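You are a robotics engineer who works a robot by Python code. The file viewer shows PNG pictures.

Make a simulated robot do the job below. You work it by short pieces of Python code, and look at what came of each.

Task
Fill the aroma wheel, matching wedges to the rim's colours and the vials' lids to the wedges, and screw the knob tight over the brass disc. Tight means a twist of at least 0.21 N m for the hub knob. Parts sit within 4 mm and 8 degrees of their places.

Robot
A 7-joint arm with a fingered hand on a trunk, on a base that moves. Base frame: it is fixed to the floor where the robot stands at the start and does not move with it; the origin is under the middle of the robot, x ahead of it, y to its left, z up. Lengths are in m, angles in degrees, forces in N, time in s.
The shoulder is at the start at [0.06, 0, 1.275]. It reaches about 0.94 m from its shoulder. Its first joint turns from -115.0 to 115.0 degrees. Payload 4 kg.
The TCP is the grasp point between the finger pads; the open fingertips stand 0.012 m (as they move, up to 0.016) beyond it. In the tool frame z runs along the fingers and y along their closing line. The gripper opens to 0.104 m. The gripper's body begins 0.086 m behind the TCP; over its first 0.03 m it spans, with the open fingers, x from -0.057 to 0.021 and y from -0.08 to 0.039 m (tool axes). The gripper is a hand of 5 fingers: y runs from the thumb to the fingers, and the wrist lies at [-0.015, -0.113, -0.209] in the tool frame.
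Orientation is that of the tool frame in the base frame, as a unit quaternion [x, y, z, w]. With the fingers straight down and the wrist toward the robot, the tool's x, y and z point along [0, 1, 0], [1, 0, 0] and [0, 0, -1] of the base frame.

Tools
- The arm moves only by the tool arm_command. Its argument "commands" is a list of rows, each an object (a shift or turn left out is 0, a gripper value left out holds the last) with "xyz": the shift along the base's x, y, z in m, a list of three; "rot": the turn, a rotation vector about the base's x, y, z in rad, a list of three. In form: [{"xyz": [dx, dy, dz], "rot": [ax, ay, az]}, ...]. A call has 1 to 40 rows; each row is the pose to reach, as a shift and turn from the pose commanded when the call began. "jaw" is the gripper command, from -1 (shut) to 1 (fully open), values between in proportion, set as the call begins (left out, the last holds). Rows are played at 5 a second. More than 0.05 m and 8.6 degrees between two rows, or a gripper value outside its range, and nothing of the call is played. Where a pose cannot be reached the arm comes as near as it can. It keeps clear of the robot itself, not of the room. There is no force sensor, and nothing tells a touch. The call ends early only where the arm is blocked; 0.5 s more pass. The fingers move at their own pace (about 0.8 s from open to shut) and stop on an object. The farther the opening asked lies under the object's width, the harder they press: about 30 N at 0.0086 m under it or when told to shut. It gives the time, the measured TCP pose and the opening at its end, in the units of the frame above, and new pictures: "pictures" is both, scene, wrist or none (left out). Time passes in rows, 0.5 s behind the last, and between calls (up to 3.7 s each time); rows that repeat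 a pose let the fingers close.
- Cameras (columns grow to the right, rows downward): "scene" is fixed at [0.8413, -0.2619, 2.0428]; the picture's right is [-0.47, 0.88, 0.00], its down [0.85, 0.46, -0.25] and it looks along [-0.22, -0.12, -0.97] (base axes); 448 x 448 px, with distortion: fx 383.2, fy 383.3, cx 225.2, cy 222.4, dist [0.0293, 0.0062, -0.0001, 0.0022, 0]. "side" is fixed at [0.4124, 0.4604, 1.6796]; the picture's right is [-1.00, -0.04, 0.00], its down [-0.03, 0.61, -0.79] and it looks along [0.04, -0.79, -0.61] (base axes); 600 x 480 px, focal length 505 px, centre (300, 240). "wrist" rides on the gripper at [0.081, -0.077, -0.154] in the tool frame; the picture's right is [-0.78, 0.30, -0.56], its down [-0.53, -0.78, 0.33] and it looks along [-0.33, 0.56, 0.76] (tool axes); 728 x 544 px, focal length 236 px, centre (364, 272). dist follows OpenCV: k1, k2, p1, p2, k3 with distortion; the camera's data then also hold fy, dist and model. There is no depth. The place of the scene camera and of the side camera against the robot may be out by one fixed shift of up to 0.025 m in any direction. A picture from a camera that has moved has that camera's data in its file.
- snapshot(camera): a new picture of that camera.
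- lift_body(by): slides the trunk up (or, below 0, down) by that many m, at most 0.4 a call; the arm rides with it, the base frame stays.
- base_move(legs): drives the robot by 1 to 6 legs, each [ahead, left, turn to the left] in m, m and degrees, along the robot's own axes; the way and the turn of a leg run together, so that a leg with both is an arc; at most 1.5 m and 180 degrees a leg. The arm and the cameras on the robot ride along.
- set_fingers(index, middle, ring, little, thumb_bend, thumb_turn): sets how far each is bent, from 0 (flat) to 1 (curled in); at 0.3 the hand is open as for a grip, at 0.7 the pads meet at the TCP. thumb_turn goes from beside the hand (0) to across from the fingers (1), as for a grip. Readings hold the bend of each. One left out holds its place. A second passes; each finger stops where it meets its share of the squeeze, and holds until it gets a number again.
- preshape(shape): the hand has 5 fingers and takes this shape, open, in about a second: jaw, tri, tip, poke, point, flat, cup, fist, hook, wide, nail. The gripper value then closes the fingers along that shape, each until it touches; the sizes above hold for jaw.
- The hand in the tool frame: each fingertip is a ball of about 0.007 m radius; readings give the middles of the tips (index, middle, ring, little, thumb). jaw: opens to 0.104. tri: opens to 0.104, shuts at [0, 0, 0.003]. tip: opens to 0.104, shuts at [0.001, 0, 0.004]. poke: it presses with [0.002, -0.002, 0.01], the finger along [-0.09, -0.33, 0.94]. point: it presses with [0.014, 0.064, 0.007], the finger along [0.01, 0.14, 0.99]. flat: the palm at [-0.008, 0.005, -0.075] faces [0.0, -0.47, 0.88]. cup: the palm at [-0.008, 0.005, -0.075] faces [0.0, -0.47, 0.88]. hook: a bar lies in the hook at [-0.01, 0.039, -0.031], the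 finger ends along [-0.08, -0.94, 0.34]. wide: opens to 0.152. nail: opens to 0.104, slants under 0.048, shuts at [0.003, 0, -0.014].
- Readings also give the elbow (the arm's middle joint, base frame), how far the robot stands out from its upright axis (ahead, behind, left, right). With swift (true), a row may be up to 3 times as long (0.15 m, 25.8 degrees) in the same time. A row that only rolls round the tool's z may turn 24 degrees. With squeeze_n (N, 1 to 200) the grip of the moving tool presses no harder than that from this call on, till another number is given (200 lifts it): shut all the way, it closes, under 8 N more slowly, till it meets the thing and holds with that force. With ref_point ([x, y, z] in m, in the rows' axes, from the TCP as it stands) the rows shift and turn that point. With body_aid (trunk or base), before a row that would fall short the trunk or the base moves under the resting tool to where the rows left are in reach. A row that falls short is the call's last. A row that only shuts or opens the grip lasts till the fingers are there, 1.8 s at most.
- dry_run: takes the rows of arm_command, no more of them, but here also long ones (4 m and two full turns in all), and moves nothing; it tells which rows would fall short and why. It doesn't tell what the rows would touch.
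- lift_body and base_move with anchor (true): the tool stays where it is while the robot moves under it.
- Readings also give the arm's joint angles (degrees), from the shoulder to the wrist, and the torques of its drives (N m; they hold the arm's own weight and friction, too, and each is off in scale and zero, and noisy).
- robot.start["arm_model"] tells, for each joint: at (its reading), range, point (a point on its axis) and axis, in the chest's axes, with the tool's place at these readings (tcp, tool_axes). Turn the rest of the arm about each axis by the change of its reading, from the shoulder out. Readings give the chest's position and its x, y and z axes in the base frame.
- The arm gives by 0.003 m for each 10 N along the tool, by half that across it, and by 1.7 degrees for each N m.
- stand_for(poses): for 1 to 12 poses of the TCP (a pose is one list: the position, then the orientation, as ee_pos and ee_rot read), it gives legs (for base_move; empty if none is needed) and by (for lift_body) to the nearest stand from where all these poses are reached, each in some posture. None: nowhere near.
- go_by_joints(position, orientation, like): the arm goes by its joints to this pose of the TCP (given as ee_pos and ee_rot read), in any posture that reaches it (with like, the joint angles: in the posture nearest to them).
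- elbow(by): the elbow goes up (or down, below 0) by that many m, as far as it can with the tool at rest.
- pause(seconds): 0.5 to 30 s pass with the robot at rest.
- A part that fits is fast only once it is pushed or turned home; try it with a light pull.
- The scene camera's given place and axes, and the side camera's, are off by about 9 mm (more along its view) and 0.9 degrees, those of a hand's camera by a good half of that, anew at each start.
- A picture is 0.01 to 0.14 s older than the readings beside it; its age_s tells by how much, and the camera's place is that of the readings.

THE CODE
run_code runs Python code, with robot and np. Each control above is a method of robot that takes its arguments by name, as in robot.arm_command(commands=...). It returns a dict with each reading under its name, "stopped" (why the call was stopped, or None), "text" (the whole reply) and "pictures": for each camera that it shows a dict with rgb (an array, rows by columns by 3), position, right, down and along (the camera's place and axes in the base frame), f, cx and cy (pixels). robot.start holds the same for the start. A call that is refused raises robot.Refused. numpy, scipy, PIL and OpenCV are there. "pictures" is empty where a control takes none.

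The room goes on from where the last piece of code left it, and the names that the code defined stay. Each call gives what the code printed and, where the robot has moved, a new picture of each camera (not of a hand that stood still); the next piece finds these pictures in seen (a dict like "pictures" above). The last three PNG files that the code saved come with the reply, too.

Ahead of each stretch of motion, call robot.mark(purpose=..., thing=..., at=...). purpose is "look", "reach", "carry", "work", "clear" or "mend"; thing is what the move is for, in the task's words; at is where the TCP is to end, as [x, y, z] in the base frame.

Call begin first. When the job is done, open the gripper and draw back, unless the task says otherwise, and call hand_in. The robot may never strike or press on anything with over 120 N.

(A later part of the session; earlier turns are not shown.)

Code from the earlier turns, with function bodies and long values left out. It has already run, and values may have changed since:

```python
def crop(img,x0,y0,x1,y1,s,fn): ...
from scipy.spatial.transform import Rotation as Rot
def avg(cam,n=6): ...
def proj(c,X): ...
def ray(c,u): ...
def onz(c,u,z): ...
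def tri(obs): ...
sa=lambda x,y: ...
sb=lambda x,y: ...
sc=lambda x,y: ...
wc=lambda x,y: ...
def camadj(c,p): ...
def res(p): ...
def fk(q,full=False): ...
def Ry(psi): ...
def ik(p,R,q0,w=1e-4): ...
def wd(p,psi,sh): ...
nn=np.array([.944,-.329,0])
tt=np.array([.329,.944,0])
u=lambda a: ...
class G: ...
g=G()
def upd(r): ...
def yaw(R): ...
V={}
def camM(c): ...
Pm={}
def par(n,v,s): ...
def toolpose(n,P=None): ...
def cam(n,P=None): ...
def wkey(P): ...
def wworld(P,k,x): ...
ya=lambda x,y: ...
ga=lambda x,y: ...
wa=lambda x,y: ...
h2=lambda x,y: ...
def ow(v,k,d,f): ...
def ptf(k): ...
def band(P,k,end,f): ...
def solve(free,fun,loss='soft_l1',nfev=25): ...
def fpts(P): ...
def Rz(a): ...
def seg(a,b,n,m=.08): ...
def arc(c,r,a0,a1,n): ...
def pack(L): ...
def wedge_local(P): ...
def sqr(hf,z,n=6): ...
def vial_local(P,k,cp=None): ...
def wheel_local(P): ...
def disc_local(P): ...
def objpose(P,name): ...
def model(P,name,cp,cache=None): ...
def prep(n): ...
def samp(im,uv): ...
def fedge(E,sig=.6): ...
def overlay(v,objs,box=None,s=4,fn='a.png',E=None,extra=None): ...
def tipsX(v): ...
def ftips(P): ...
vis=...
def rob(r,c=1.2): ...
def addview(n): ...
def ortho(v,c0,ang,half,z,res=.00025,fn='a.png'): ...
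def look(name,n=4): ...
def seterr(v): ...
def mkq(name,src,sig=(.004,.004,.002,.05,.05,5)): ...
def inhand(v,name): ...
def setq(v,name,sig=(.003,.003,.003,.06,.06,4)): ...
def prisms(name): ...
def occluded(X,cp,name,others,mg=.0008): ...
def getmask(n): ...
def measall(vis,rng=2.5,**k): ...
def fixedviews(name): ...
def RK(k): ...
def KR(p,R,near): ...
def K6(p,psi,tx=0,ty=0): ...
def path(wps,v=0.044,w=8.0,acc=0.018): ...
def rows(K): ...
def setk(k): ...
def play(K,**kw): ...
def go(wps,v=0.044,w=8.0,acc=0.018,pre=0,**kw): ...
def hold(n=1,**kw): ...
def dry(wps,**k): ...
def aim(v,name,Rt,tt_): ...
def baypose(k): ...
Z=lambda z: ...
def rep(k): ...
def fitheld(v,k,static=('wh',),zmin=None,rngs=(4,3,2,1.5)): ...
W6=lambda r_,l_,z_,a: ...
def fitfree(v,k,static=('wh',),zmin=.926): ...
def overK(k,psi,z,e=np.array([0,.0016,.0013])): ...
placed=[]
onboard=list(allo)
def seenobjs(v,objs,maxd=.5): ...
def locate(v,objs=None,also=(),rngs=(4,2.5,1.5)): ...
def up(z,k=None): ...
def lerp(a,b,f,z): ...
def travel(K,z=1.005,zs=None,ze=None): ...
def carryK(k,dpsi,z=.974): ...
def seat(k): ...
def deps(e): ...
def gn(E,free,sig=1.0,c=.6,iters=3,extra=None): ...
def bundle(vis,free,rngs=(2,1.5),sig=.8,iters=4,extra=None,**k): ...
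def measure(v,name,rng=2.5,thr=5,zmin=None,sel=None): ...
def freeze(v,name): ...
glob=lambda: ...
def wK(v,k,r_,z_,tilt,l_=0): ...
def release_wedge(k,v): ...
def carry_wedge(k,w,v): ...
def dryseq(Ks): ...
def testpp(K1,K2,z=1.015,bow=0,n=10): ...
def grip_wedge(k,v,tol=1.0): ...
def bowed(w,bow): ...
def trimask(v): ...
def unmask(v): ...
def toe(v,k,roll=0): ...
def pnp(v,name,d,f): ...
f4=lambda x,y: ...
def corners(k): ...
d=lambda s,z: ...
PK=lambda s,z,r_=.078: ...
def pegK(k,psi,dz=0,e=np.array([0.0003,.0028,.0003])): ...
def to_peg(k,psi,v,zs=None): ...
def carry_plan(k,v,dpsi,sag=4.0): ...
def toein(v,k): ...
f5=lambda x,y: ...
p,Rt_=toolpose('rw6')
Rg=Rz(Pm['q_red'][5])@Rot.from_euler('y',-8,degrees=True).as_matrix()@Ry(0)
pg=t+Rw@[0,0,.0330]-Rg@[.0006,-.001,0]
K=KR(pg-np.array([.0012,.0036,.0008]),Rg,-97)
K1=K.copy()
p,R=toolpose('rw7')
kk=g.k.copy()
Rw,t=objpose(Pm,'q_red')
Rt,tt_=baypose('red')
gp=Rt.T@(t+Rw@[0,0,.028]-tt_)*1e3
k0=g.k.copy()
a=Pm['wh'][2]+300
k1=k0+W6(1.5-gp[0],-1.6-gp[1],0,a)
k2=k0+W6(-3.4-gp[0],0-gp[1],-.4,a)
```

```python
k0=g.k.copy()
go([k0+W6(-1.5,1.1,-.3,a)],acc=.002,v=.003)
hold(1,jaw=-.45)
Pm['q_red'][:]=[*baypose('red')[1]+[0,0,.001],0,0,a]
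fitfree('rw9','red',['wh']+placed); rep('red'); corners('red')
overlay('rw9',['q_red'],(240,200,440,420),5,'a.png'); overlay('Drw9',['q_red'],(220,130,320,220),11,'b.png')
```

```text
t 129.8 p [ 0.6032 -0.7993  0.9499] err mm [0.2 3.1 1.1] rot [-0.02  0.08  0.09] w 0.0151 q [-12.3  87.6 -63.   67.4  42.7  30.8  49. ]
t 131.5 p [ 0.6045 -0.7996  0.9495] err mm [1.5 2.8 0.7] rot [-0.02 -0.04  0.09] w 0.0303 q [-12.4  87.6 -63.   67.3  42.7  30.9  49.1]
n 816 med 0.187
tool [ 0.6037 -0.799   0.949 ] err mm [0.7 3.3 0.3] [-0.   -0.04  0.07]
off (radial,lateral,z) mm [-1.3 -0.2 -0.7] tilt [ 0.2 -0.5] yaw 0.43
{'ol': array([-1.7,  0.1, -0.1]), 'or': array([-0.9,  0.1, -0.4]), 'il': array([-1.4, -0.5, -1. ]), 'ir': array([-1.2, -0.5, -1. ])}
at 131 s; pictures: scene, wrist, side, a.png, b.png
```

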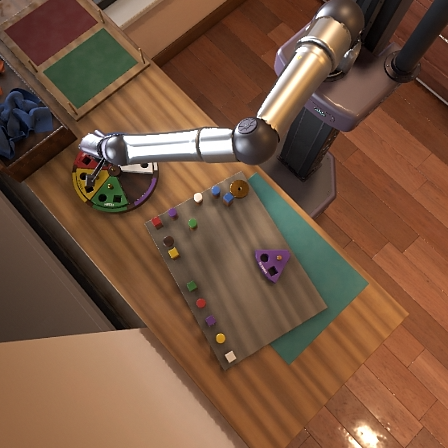

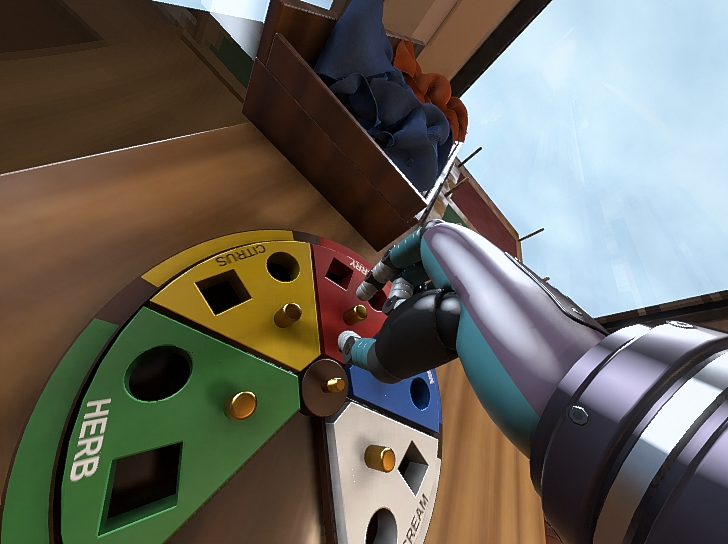

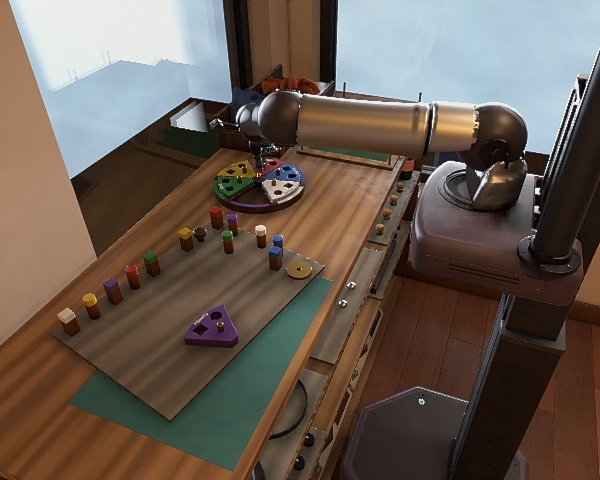

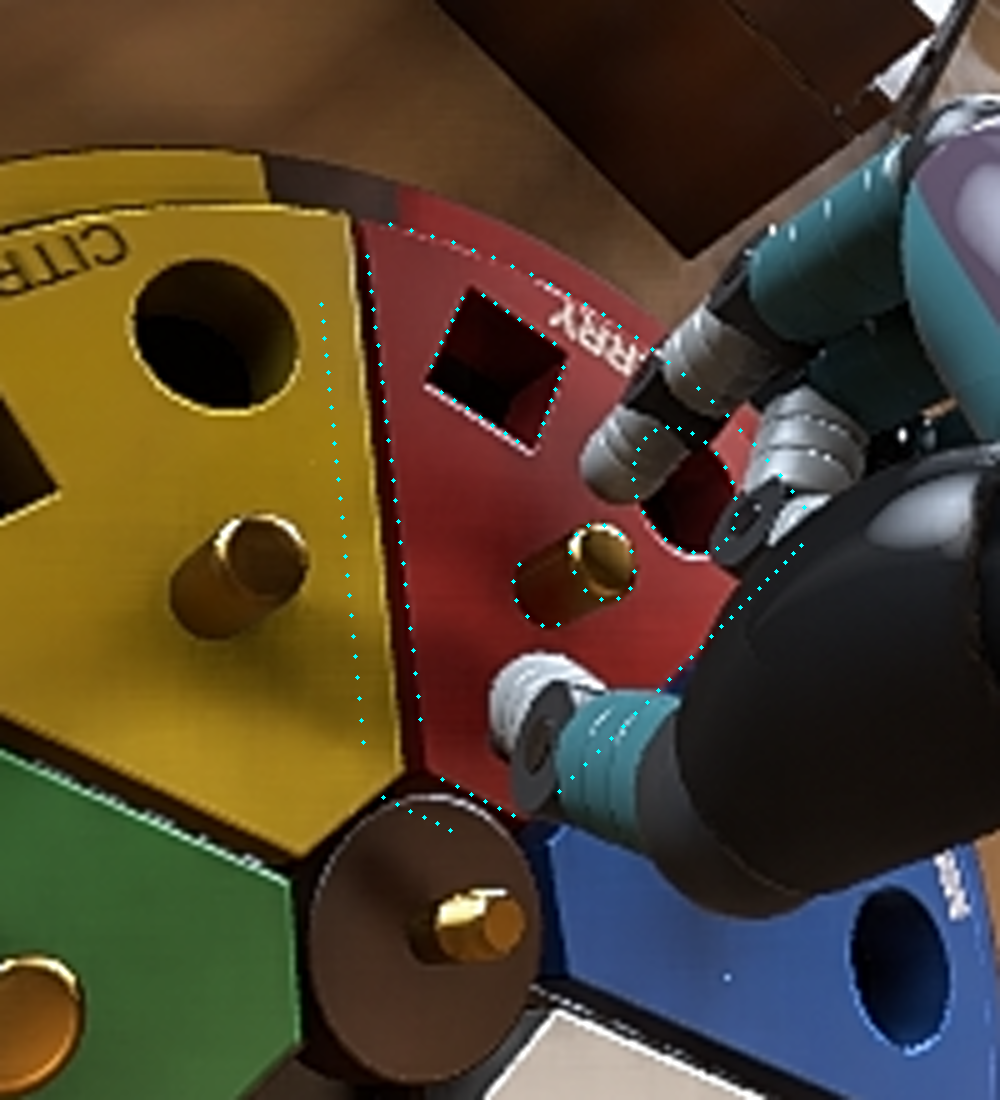

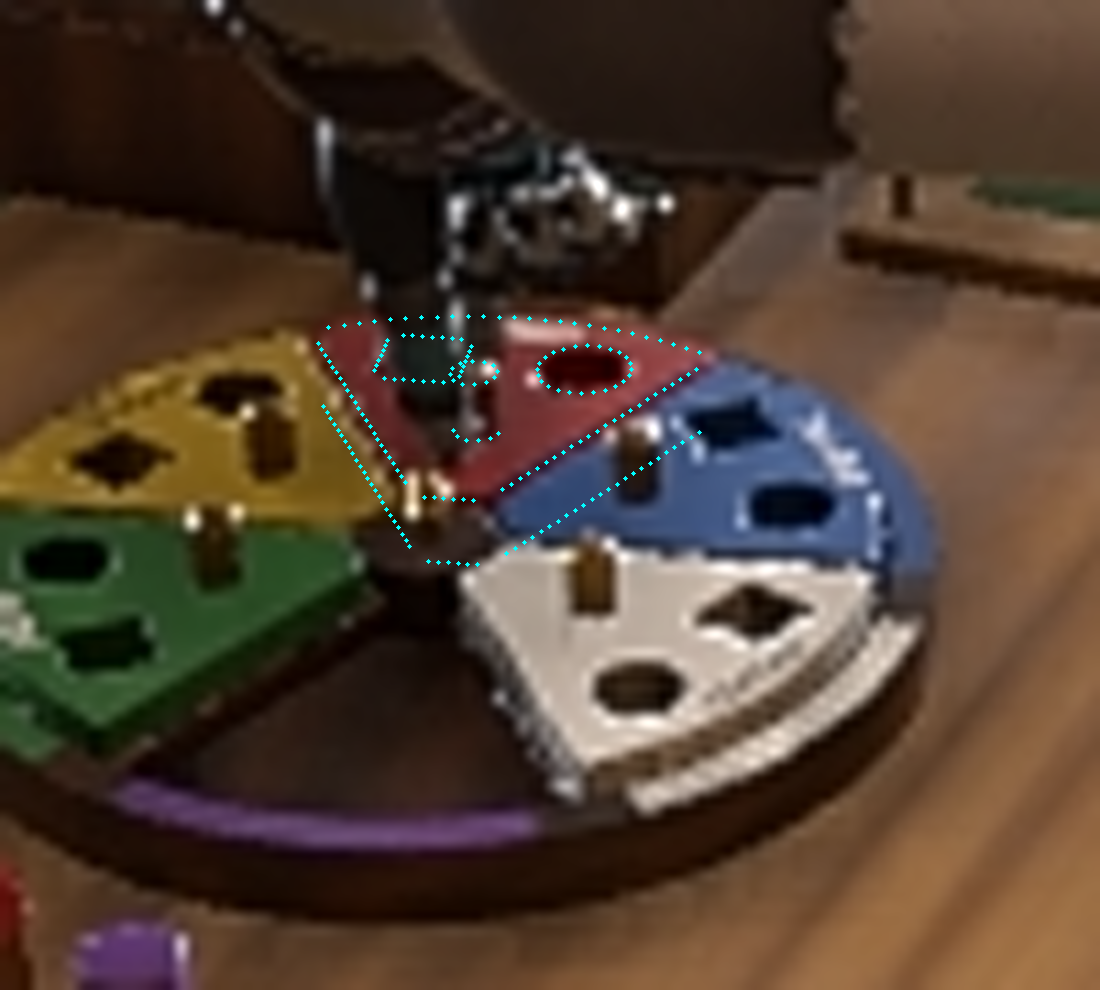

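```python
seat('red'); vis['rw9']=['wh']+placed
ch=np.array(g.r['chest position']); CA=np.array(g.r['chest axes']).T; print(ch,g.r['elbow'])
def ikw(K,dch,q0):
    return ik(CA.T@(K[:3]-ch-dch),CA.T@RK(K),np.array(q0,float),w=2e-3)
Kp=overK('purple',83.7,.953); Kp[4:]=np.degrees(Rz(83.7)@[0,-.14,0])[:2]
for s_ in(0,.08,.12,.16,.2):
    d=-tt*s_
    for q0 in([25,80,-10,40,60,95,-120],[40,90,50,35,-20,95,-110]):
        q,e_=ikw(Kp,d,q0); print(s_,q.round(0),round(e_,4),round(wd(pegK('purple',-32)[:3],-32,ch+d+nn*.06),3))
```

```text
[ 0.091  -0.3056  1.2761] [0.4893, -0.3614, 1.2879]
0 [  29.  100.  -17.    2.   51.  108. -130.] 0.0132 0.427
0 [  30.  100.   53.    2.  -19.  107. -129.] 0.0132 0.427
0.08 [  19.   85.  -15.   33.   50.   95. -137.] 0.0 0.485
0.08 [  37.   92.   55.   33.  -19.   89. -119.] 0.0 0.485
0.12 [  15.   82.  -13.   40.   50.   90. -137.] 0.0 0.516
0.12 [  36.   90.   55.   40.  -19.   84. -115.] 0.0 0.516
0.16 [  11.   79.  -12.   46.   50.   86. -137.] 0.0 0.549
0.16 [  35.   89.   56.   46.  -18.   79. -112.] 0.0 0.549
0.2 [   8.   78.  -11.   49.   51.   83. -136.] 0.0 0.582
0.2 [  33.   88.   56.   49.  -18.   75. -109.] 0.0 0.582
at 131 s; pictures: none, as the robot has not moved
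```

```python
K=pegK('purple',-32.3); robot.mark(purpose="reach",thing="purple wedge",at=K[:3].tolist())
w=travel(K,ze=K[2]+.04)[:-1]
if dry(w): go(w)
r=robot.base_move(legs=[[0,-0.12,0]],anchor=True); upd(r); print(r['text'])
L=locate('pw0')
K=pegK('purple',-32.3,e=g.err); print(K)
Kp=overK('purple',83.7,.953); Kp[4:]=np.degrees(Rz(83.7)@[0,-.14,0])[:2]
for bow in(0,.05):
    dryseq([K]+[lerp(K,Kp,f,1.015)-np.r_[nn*bow*np.sin(np.pi*f),0,0,0] for f in np.linspace(0,1,14)]+[Kp])
```

```text
every row is in reach

t 136.4 p [ 0.6194 -0.1916  0.9833] err mm [1.  1.7 1.8] rot [-0.01  0.26 -0.06] w 0.0311 q [-82.9  63.2 -49.4 106.5  41.6  11.5  33.3]
time: 139.7
ee_pos: [0.6189, -0.1887, 0.9833]
ee_rot: [0.876, 0.482, -0.002, -0.001]
gripper_width: 0.0311
shape: tip
bend: [0.58, 0.93, 0.95, 0.96, 0.58, 1.0]
fingertips: [[0.0001, 0.0221, 0.0043], [-0.0091, -0.0044, -0.0472], [-0.025, -0.007, -0.0563], [-0.0372, -0.0072, -0.0619], [-0.0009, -0.0215, 0.003]]
joint angles: [-90.8, 75.2, -58.6, 86.8, 39.3, 30.9, 49.9]
joint torques: [-1.1, -20.08, -6.72, -2.65, -0.16, -0.4, -0.27]
elbow: [0.2068, -0.1133, 1.3668]
trunk travel left (down, up): [-0.855, 0.135]
robot x, y, heading: [0.0547, -0.4166, -18.8]
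stands out: [0.515, 0.276, 0.47, 0.276]
chest position: [0.0514, -0.4129, 1.2759]
chest axes: [[0.9466, -0.3224, -0.0007], [0.3224, 0.9466, -0.0024], [0.0014, 0.0021, 1.0]]
n 549 med 0.158
tool [ 0.619  -0.1892  0.9826] err mm [0.6 4.  1. ] [ 0.02  0.24 -0.06]
dv [ 0.2831  0.2594 -0.1506]
[  0.6181  -0.1945   0.9408 -32.3      0.       0.    ]
every row is in reach
every row is in reach
at 140 s; pictures: scene, wrist, side
```

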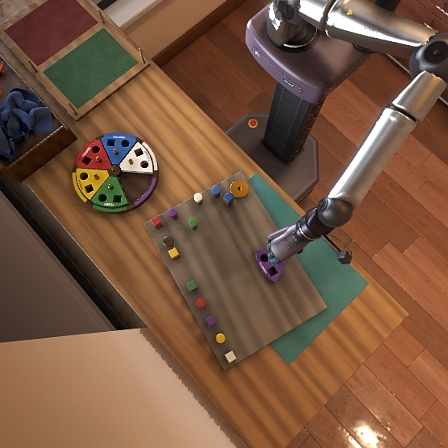

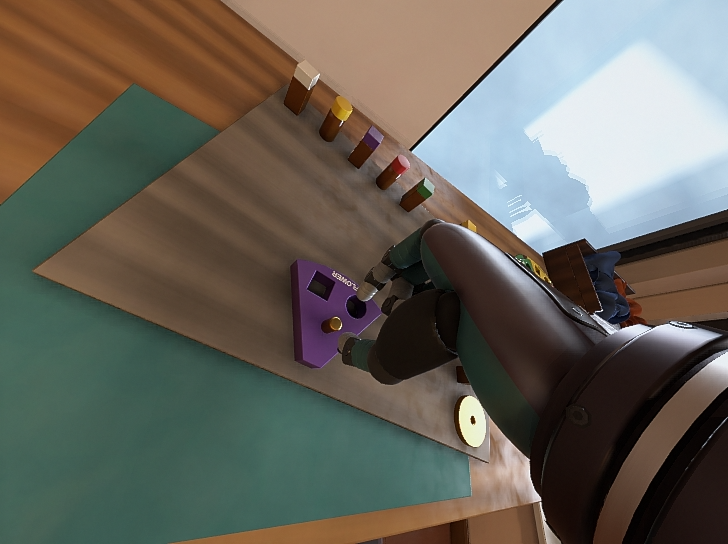

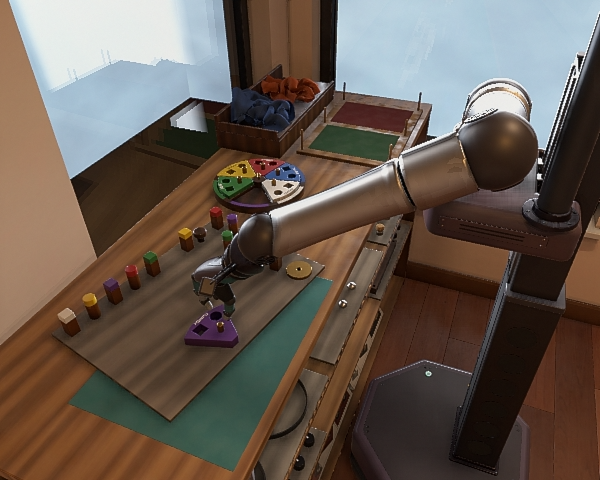

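```python
go([K],acc=.012); v='pw1';k='purple'; L=locate(v); p,R=toolpose(v); g.off=R.T@(np.r_[Pm['w_'+k][:2],Pm['zb']+Pm['wd'][3]+.013]-p)*1e3; print('peg in tool',g.off)
overlay(v,L,(260,220,440,400),6,'a.png',extra=tipsX(v))
```

```text
t 140.9 p [ 0.6182 -0.1902  0.9426] err mm [0.1 4.3 1.8] rot [-0.01  0.26 -0.06] w 0.0311 q [-89.5  79.4 -56.   85.1  40.5  28.   51.7]
n 508 med 0.166
tool [ 0.6182 -0.1901  0.9418] err mm [0.1 4.4 1. ] [-0.01  0.25 -0.07]
dv [ 0.6728 -0.5145  0.4851]
peg in tool [ 0.5886 -0.3659 -0.0006]
at 141 s; pictures: scene, wrist, side, a.png
```

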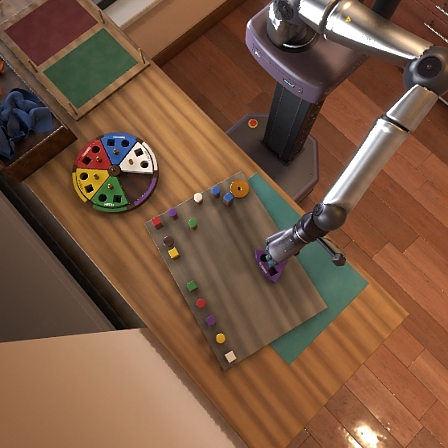

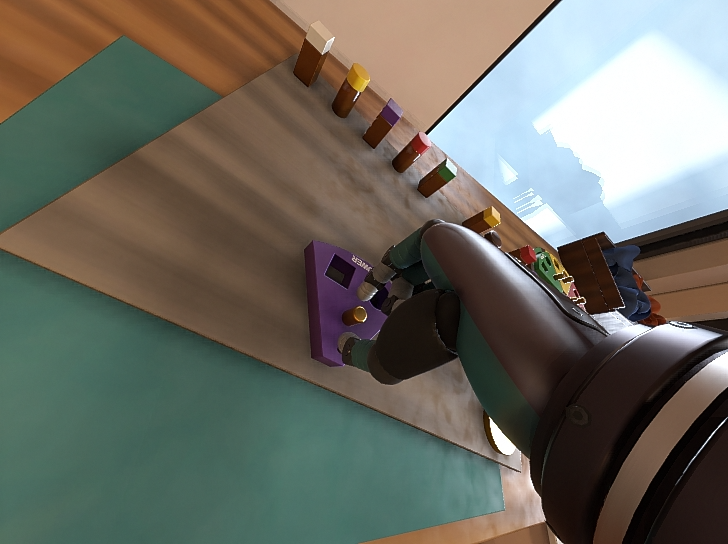

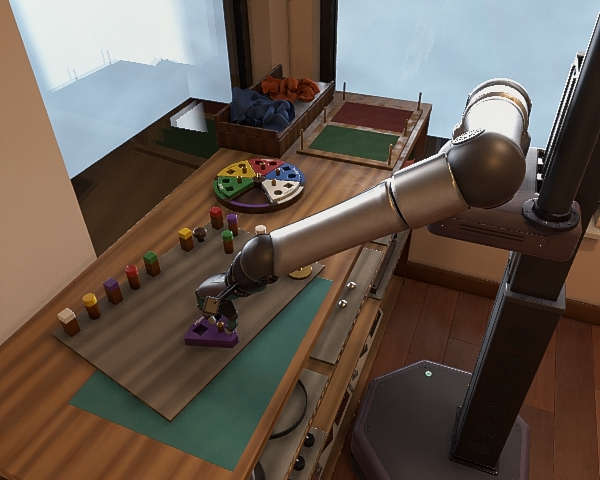

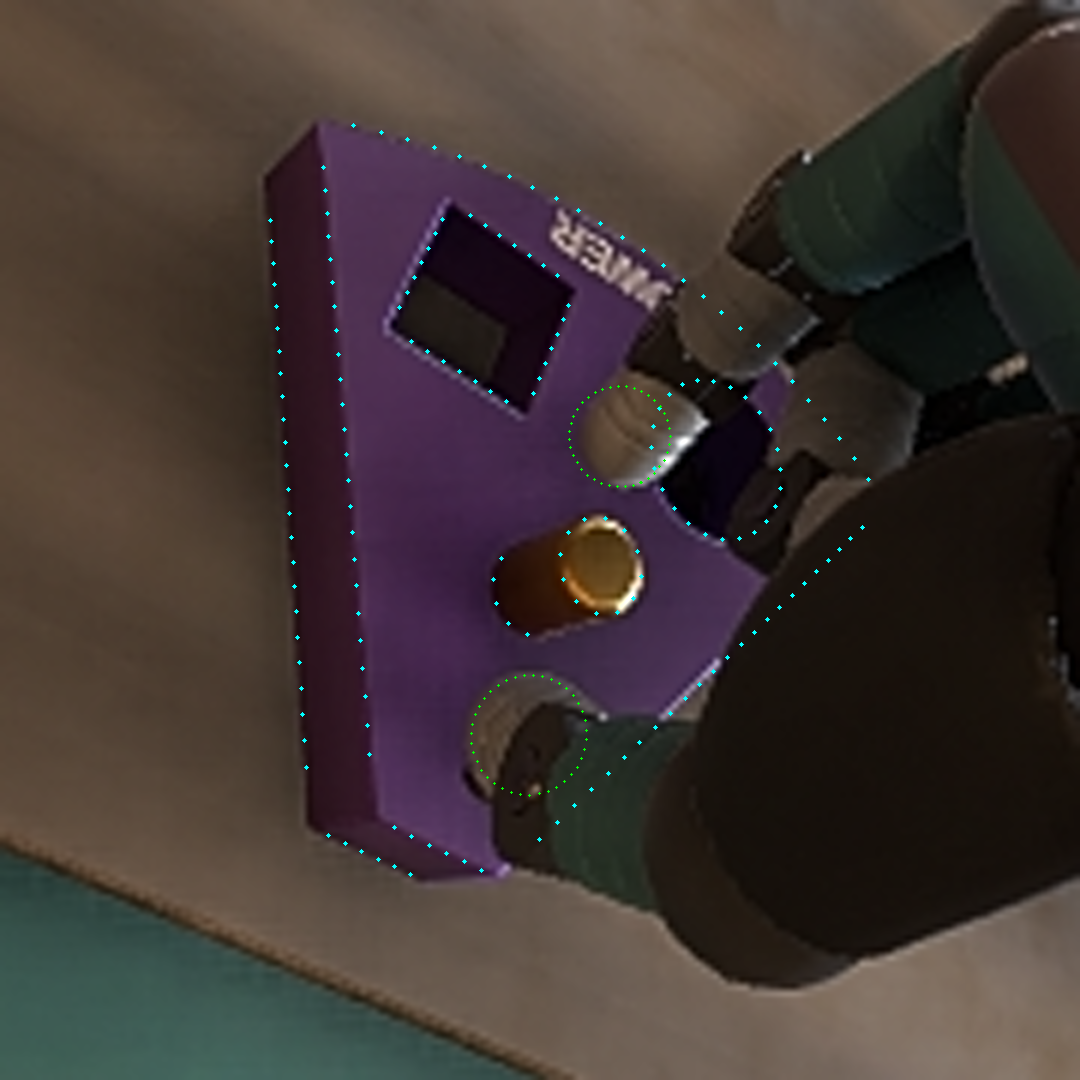

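```python
k='purple';v='pw2'
r=hold(1,jaw=-1,squeeze_n=14); assert .005<r['gripper_width']<.016
mkq('q_'+k,'w_'+k,sig=(.004,.004,.001,.03,.03,10)); onboard.remove('w_'+k); look(v); unmask(v)
bundle({v:['q_'+k]+seenobjs(v,onboard)},['v_'+v,'q_'+k],(4,3,2,1.5)); seterr(v); print(Pm['q_'+k],inhand(v,'q_'+k),r['fingertips'][0],r['fingertips'][4])
w=carry_plan('purple','pw2',116,sag=3.3); w[-1][1]-=.001; w[-2][1]-=.001; print(w[-1],len(path(w)))
if dry(w): carry_wedge('purple',w,'pw3')
print(g.r['fingertips'][0],g.r['fingertips'][4])
```

```text
t 142.5 p [ 0.6182 -0.1901  0.9425] err mm [0.1 4.4 1.7] rot [-0.01  0.26 -0.06] w 0.0108 q [-89.6  79.4 -56.   85.1  40.5  28.   51.7]
n 505 med 0.154
tool [ 0.618  -0.19    0.9417] err mm [-0.   4.5  0.9] [-0.03  0.22 -0.06]
[  0.6174  -0.1883   0.9098   0.0206   0.0028 -32.0791] [ 0.0011 -0.0014  0.0319] [0.0004, 0.0102, 0.0043] [0.0001, -0.0123, 0.0018]
[ 0.6143 -0.6954  0.9705 83.4588  7.415  -1.7366] 19
every row is in reach

t 147.8 p [ 0.616  -0.6908  0.9719] err mm [1.7 4.6 1.4] rot [-0.16 -0.05 -0.13] w 0.0107 q [  40.7   93.8   73.4   44.1  -36.6   85.5 -107.3]
n 1048 med 0.213
tool [ 0.6165 -0.69    0.9716] err mm [2.2 5.3 1.1] [-0.12 -0.02 -0.09]
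inhand [ 2.4 -4.1 32.2] was [ 1.1 -1.4 31.9]
off (radial,lateral,z) mm [ 2.7 -0.1 25.7] tilt [ 0.5 -1.2] yaw -6.21
[0.0026, 0.0101, 0.0036] [0.0013, -0.0121, 0.0021]
at 148 s; pictures: scene, wrist, side, a.png
```

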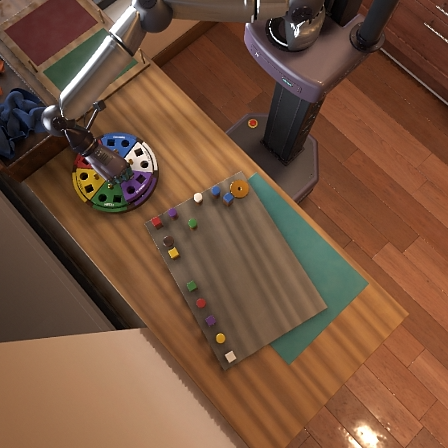

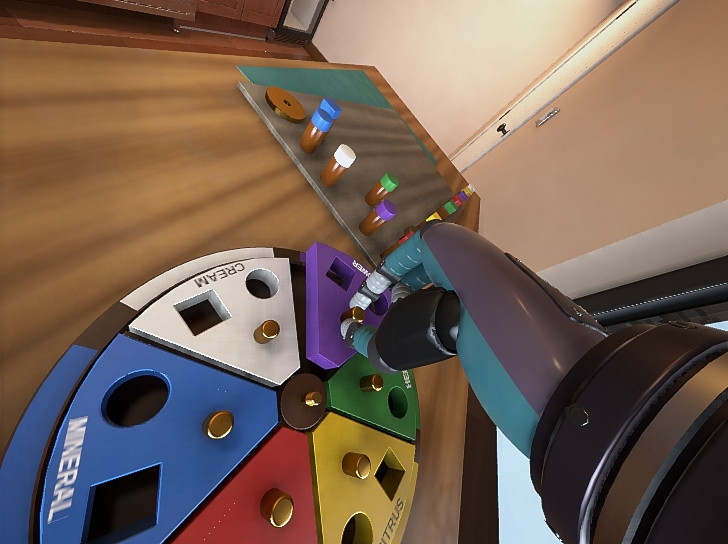

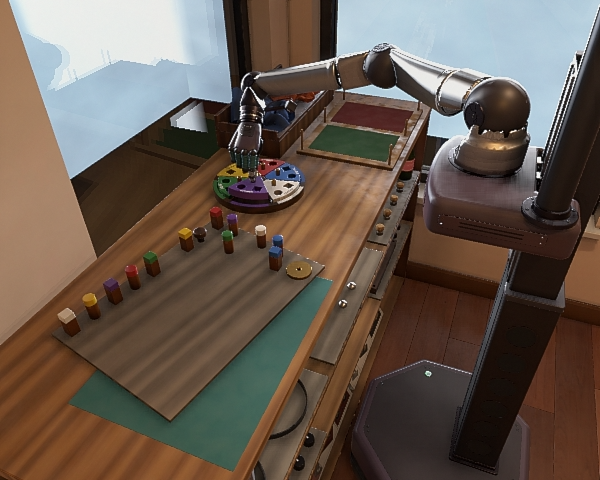

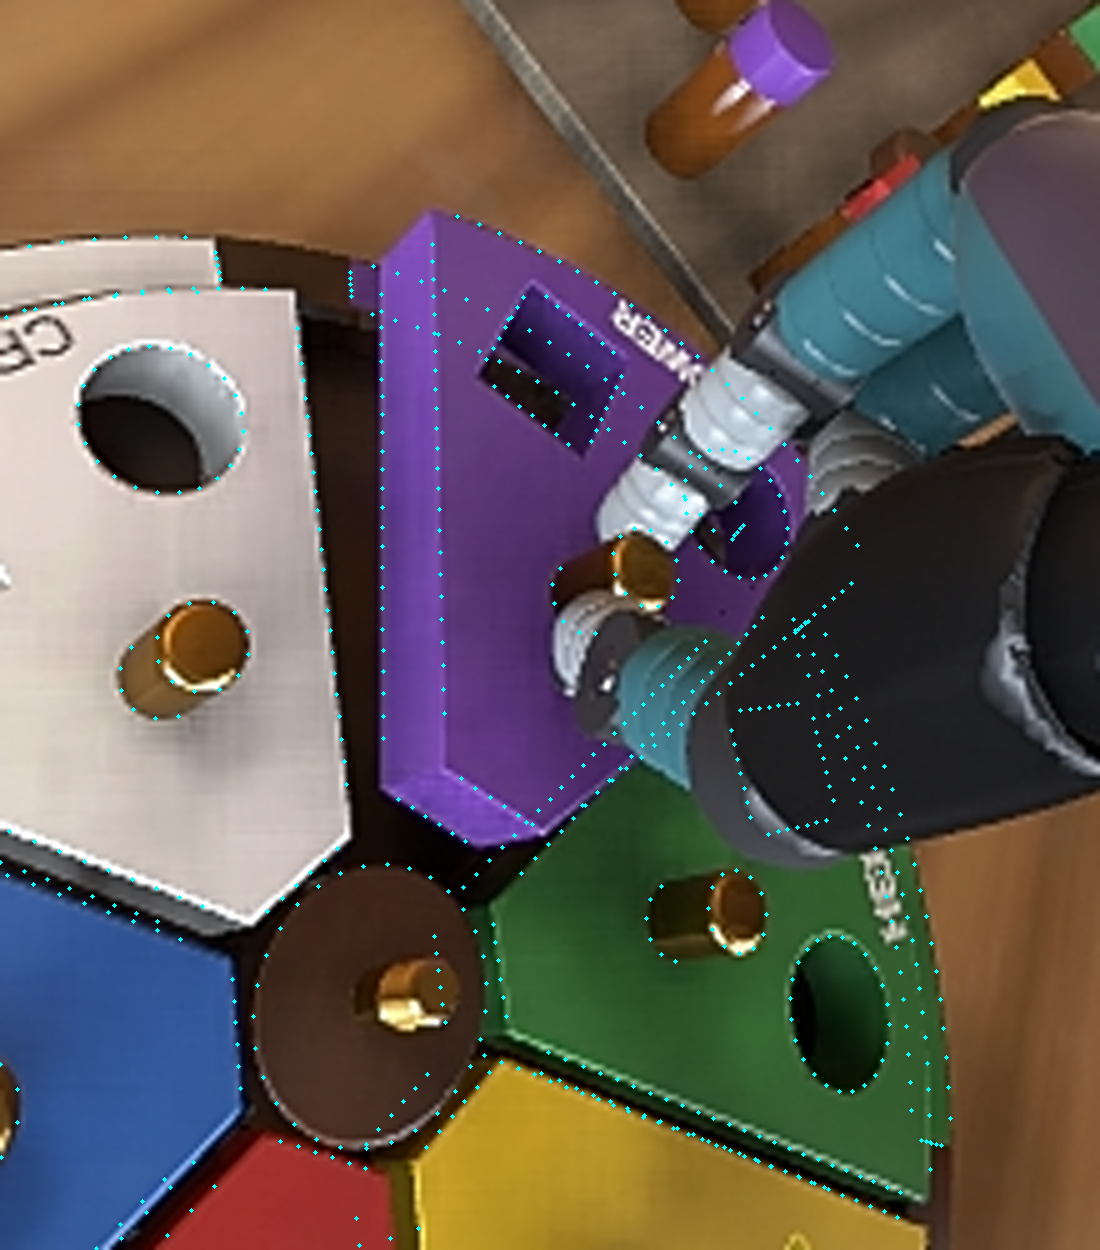

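```python
w=[wK('pw3','purple',3,24,-3.5),wK('pw3','purple',3,15,-4)]
if dry(w): go(w,acc=.006,v=.012,w=3.5)
fitheld('pw4','purple',['wh']+placed); rep('purple'); corners('purple'); print(g.r['fingertips'][0],g.r['fingertips'][4])
overlay('pw4',['q_purple'],(240,200,440,420),5,'a.png')
```

```text
every row is in reach

t 149.4 p [ 0.6165 -0.6907  0.9618] err mm [2.8 5.7 2.1] rot [-0.51  0.14 -0.14] w 0.0107 q [  36.8   96.1   73.6   36.   -36.1   92.5 -115.1]
n 1046 med 0.196
tool [ 0.6159 -0.69    0.9615] err mm [2.2 6.4 1.8] [-0.42  0.16 -0.06]
inhand [ 1.8 -3.6 33.4] was [ 2.4 -4.1 32.2]
off (radial,lateral,z) mm [ 4.6 -0.3 14.6] tilt [ 0.1 -5.4] yaw 0.76
{'ol': array([ 3.7,  0.3, 18.8]), 'or': array([ 5.2,  0.3, 18.8]), 'il': array([ 4.7, -0.8, 11.3]), 'ir': array([ 4.9, -0.8, 11.3])}
[0.0026, 0.0101, 0.0036] [0.0013, -0.0121, 0.0021]
at 149 s; pictures: scene, wrist, side, a.png
```

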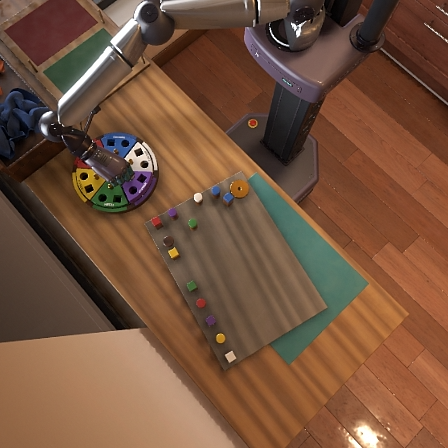

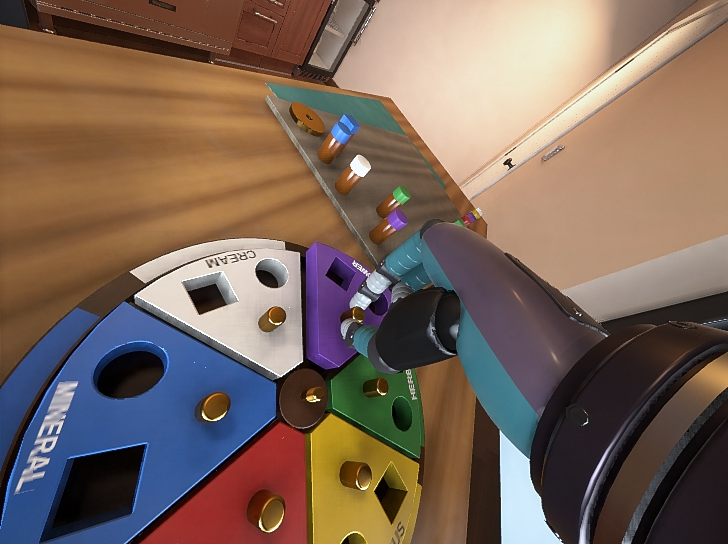

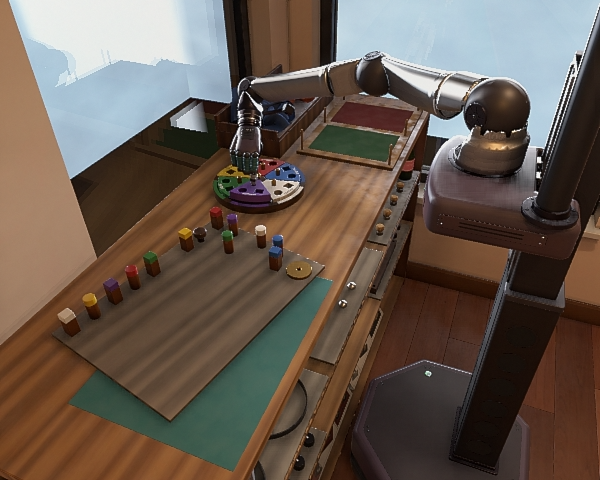

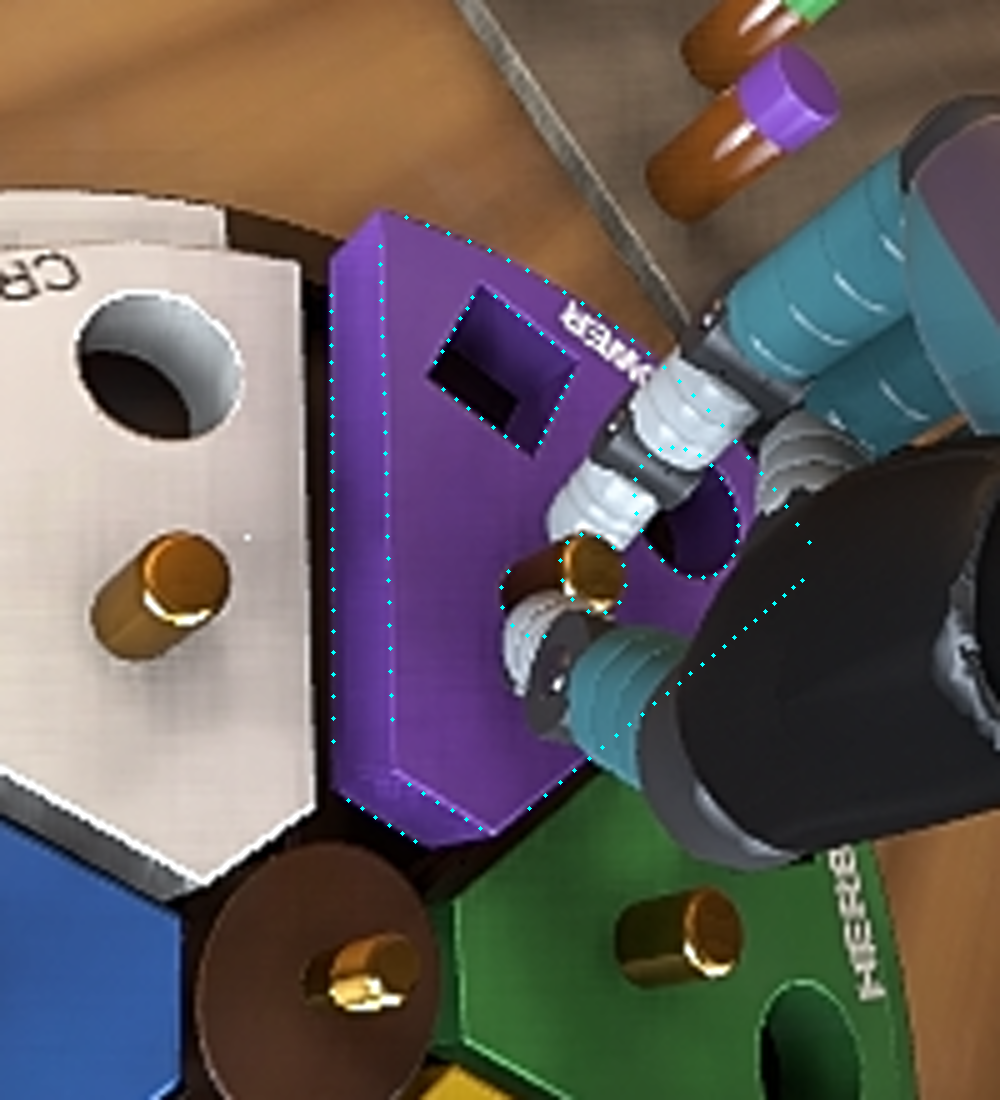

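```python
v='pw4';k='purple'
w=[wK(v,k,3.2,8.6,-5.4),wK(v,k,-.3,7.6,-5),wK(v,k,-.4,5.0,-3)]
if dry(w): go(w,acc=.004,v=.006,w=2)
fitheld('pw5','purple',['wh']+placed,zmin=.925); rep('purple'); corners('purple'); print(g.r['fingertips'][0],g.r['fingertips'][4])
overlay('pw5',['q_purple'],(240,200,440,420),5,'a.png')
```

```text
every row is in reach

t 150.7 p [ 0.6143 -0.6948  0.9517] err mm [1.3 5.2 1.5] rot [ 0.02 -0.14 -0.1 ] w 0.0107 q [  37.6   96.5   74.1   37.6  -38.5   90.4 -114.3]
n 895 med 0.191
tool [ 0.6146 -0.6939  0.9512] err mm [1.7 6.1 1. ] [ 0.05 -0.13  0.01]
inhand [ 1.9 -3.7 33.2] was [ 1.8 -3.6 33.4]
off (radial,lateral,z) mm [-0.5  0.4  4.5] tilt [-0.6 -3.6] yaw 0.22
{'ol': array([-0.8,  0.6,  6.6]), 'or': array([-0.4,  0.6,  7.8]), 'il': array([-0.5,  0.3,  2.1]), 'ir': array([-0.4,  0.3,  2.3])}
[0.0026, 0.0101, 0.0036] [0.0013, -0.0121, 0.0021]
at 151 s; pictures: scene, wrist, side, a.png
```

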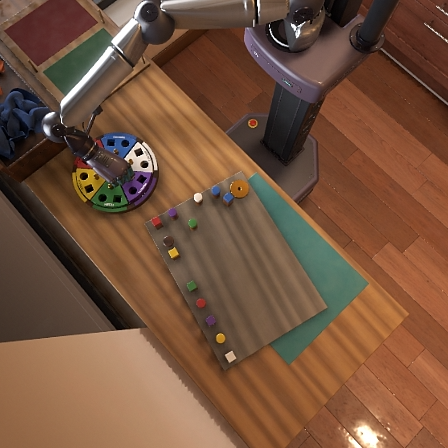

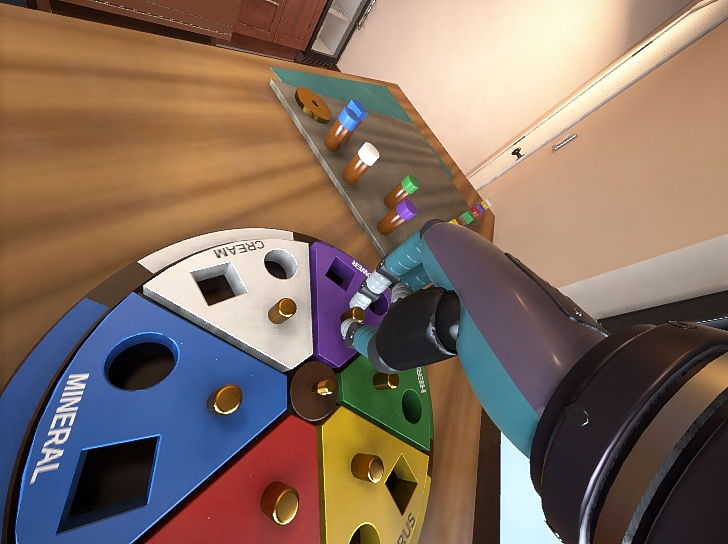

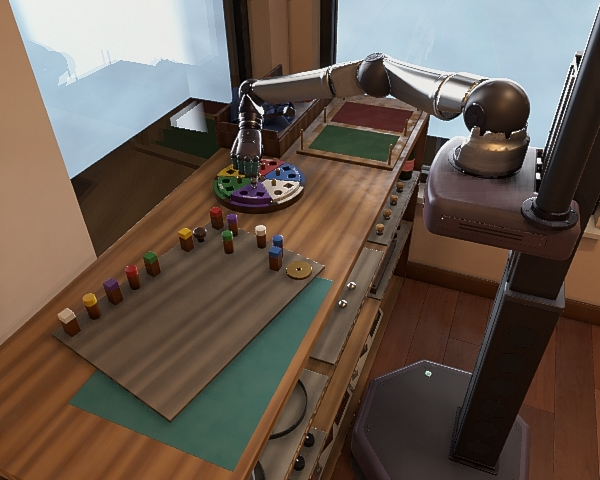

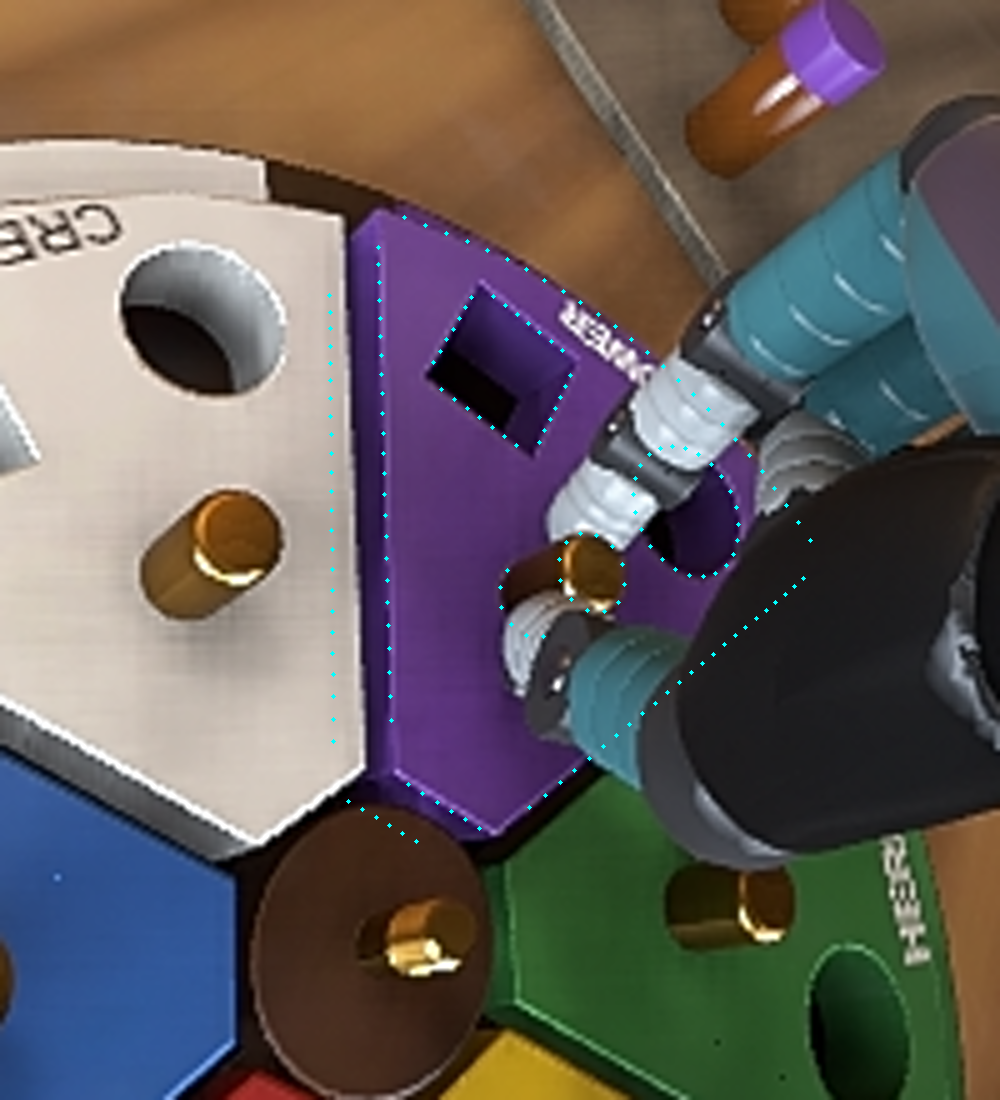

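```python
go([wK('pw5','purple',-.4,1.0,-.6)],acc=.003,v=.004,w=2)
Pm['q_purple'][:]=[*baypose('purple')[1],0,0,83.7]
release_wedge('purple','pw6'); corners('purple')
vis['pw3']=[o for o in ['wh']+placed if o!='W_purple']; V['pw3']['occ']=[freeze('pw3','q_purple')]; setq('pw3','q_purple_pw3')
vis['pw6']=['wh']+placed+['p_bluR','p_whR','p_grnR','p_purR','p_disc']
vis.pop('Srw1'); vis.pop('Dbw3')
sd=bundle(vis,glob(),(2.5,1.5,1.5),sig=1.0,iters=3)
for n in ['he','wd','wh','zf','zb','hub','vh','vr','vs','dd']+placed+onboard: print(n,Pm[n],sd[n])
overlay('pw6',['wh']+placed,(0,180,460,544),3,'a.png')
```

```text
t 151.6 p [ 0.6156 -0.6927  0.9467] err mm [1.6 5.6 0. ] rot [-0.08 -0.13  0.14] w 0.0107 q [  37.3   95.6   72.8   39.4  -39.7   88.4 -112.6]
t 153.1 p [ 0.6158 -0.6925  0.947 ] err mm [1.8 5.8 0.3] rot [-0.08 -0.13  0.14] w 0.027 q [  37.3   95.6   72.8   39.4  -39.7   88.4 -112.6]
n 889 med 0.186
tool [ 0.6164 -0.6922  0.9478] err mm [2.5 6.1 1.1] [ 0.1  -0.19  0.18]
off (radial,lateral,z) mm [-1.2 -0.2  0.5] tilt [0.4 1.1] yaw -0.32
{'ol': array([-0.9, -0.4,  0.1]), 'or': array([-1.5, -0.4, -0.8]), 'il': array([-1.2,  0. ,  1.3]), 'ir': array([-1.3,  0. ,  1.1])}
n 19092 med 0.176
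he [-0.005   0.0032  0.0035 -0.003  -0.0075  0.0101] [0.0002 0.0002 0.0006 0.0005 0.0005 0.0005]
wd [0.1149 0.0024 0.0207 0.0194 0.0561 0.0062 0.0168 0.0901 0.0219 0.0126 0.0116] [0.     0.     0.0001 0.0001 0.0001 0.     0.0001 0.     0.     0.     0.    ]
wh [  0.608   -0.7479 -36.2559   0.9246] [0.0002 0.0002 0.0367 0.0006]
zf [0.9131] [0.0006]
zb [0.9093] [0.0006]
hub [0.018  0.9316 0.003  0.95  ] [0.     0.0006 0.003  0.02  ]
vh [0.0527] [0.0001]
vr [0.0117 0.0116 0.0141] [0.     0.     0.0001]
vs [0.0108 0.0108 0.0136] [0.     0.     0.0001]
dd [0.0287 0.0074 0.005 ] [0.0001 0.0001 0.0002]
W_yellow [  0.6526  -0.7804 -36.7793] [0.0002 0.0002 0.067 ]
W_green [ 0.6591 -0.7262 23.7117] [0.0002 0.0002 0.081 ]
W_blue [   0.5568   -0.7704 -155.4646] [0.0002 0.0002 0.084 ]
W_white [  0.5633  -0.7149 144.1322] [0.0002 0.0002 0.1001]
W_red [  0.6021  -0.8019 263.7492] [0.0002 0.0002 0.1953]
W_purple [ 0.6149 -0.6928 83.9062] [0.0002 0.0002 0.3165]
p_redsq [  0.691   -0.5484 -32.0753] [0.0002 0.0002 0.4145]
p_purR [ 0.6463 -0.5204 -0.    ] [0.0002 0.0002 0.001 ]
p_grnR [ 0.6468 -0.4536 -0.    ] [0.0002 0.0002 0.001 ]
p_whR [ 0.5715 -0.4768 -0.    ] [0.0002 0.0002 0.001 ]
p_bluR [ 0.5284 -0.4407  0.    ] [0.0002 0.0002 0.001 ]
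p_blusq [  0.5303  -0.3981 -20.4765] [0.0002 0.0002 0.5285]
p_yelsq [  0.7475  -0.4593 -32.5061] [0.0002 0.0002 0.4603]
p_grnsq [  0.8042  -0.3698 -32.1699] [0.0002 0.0002 0.4247]
p_redR [ 0.8325 -0.3251  0.    ] [0.0002 0.0002 0.001 ]
p_pursq [  0.8609  -0.2802 -32.636 ] [0.0002 0.0002 0.32  ]
p_yelR [ 0.889  -0.2357  0.    ] [0.0002 0.0002 0.001 ]
p_whsq [  0.9173  -0.1908 -33.9737] [0.0003 0.0003 0.6192]
p_disc [ 0.4775 -0.3875 -0.    ] [0.0002 0.0002 0.001 ]
at 153 s; pictures: scene, wrist, side, a.png
```

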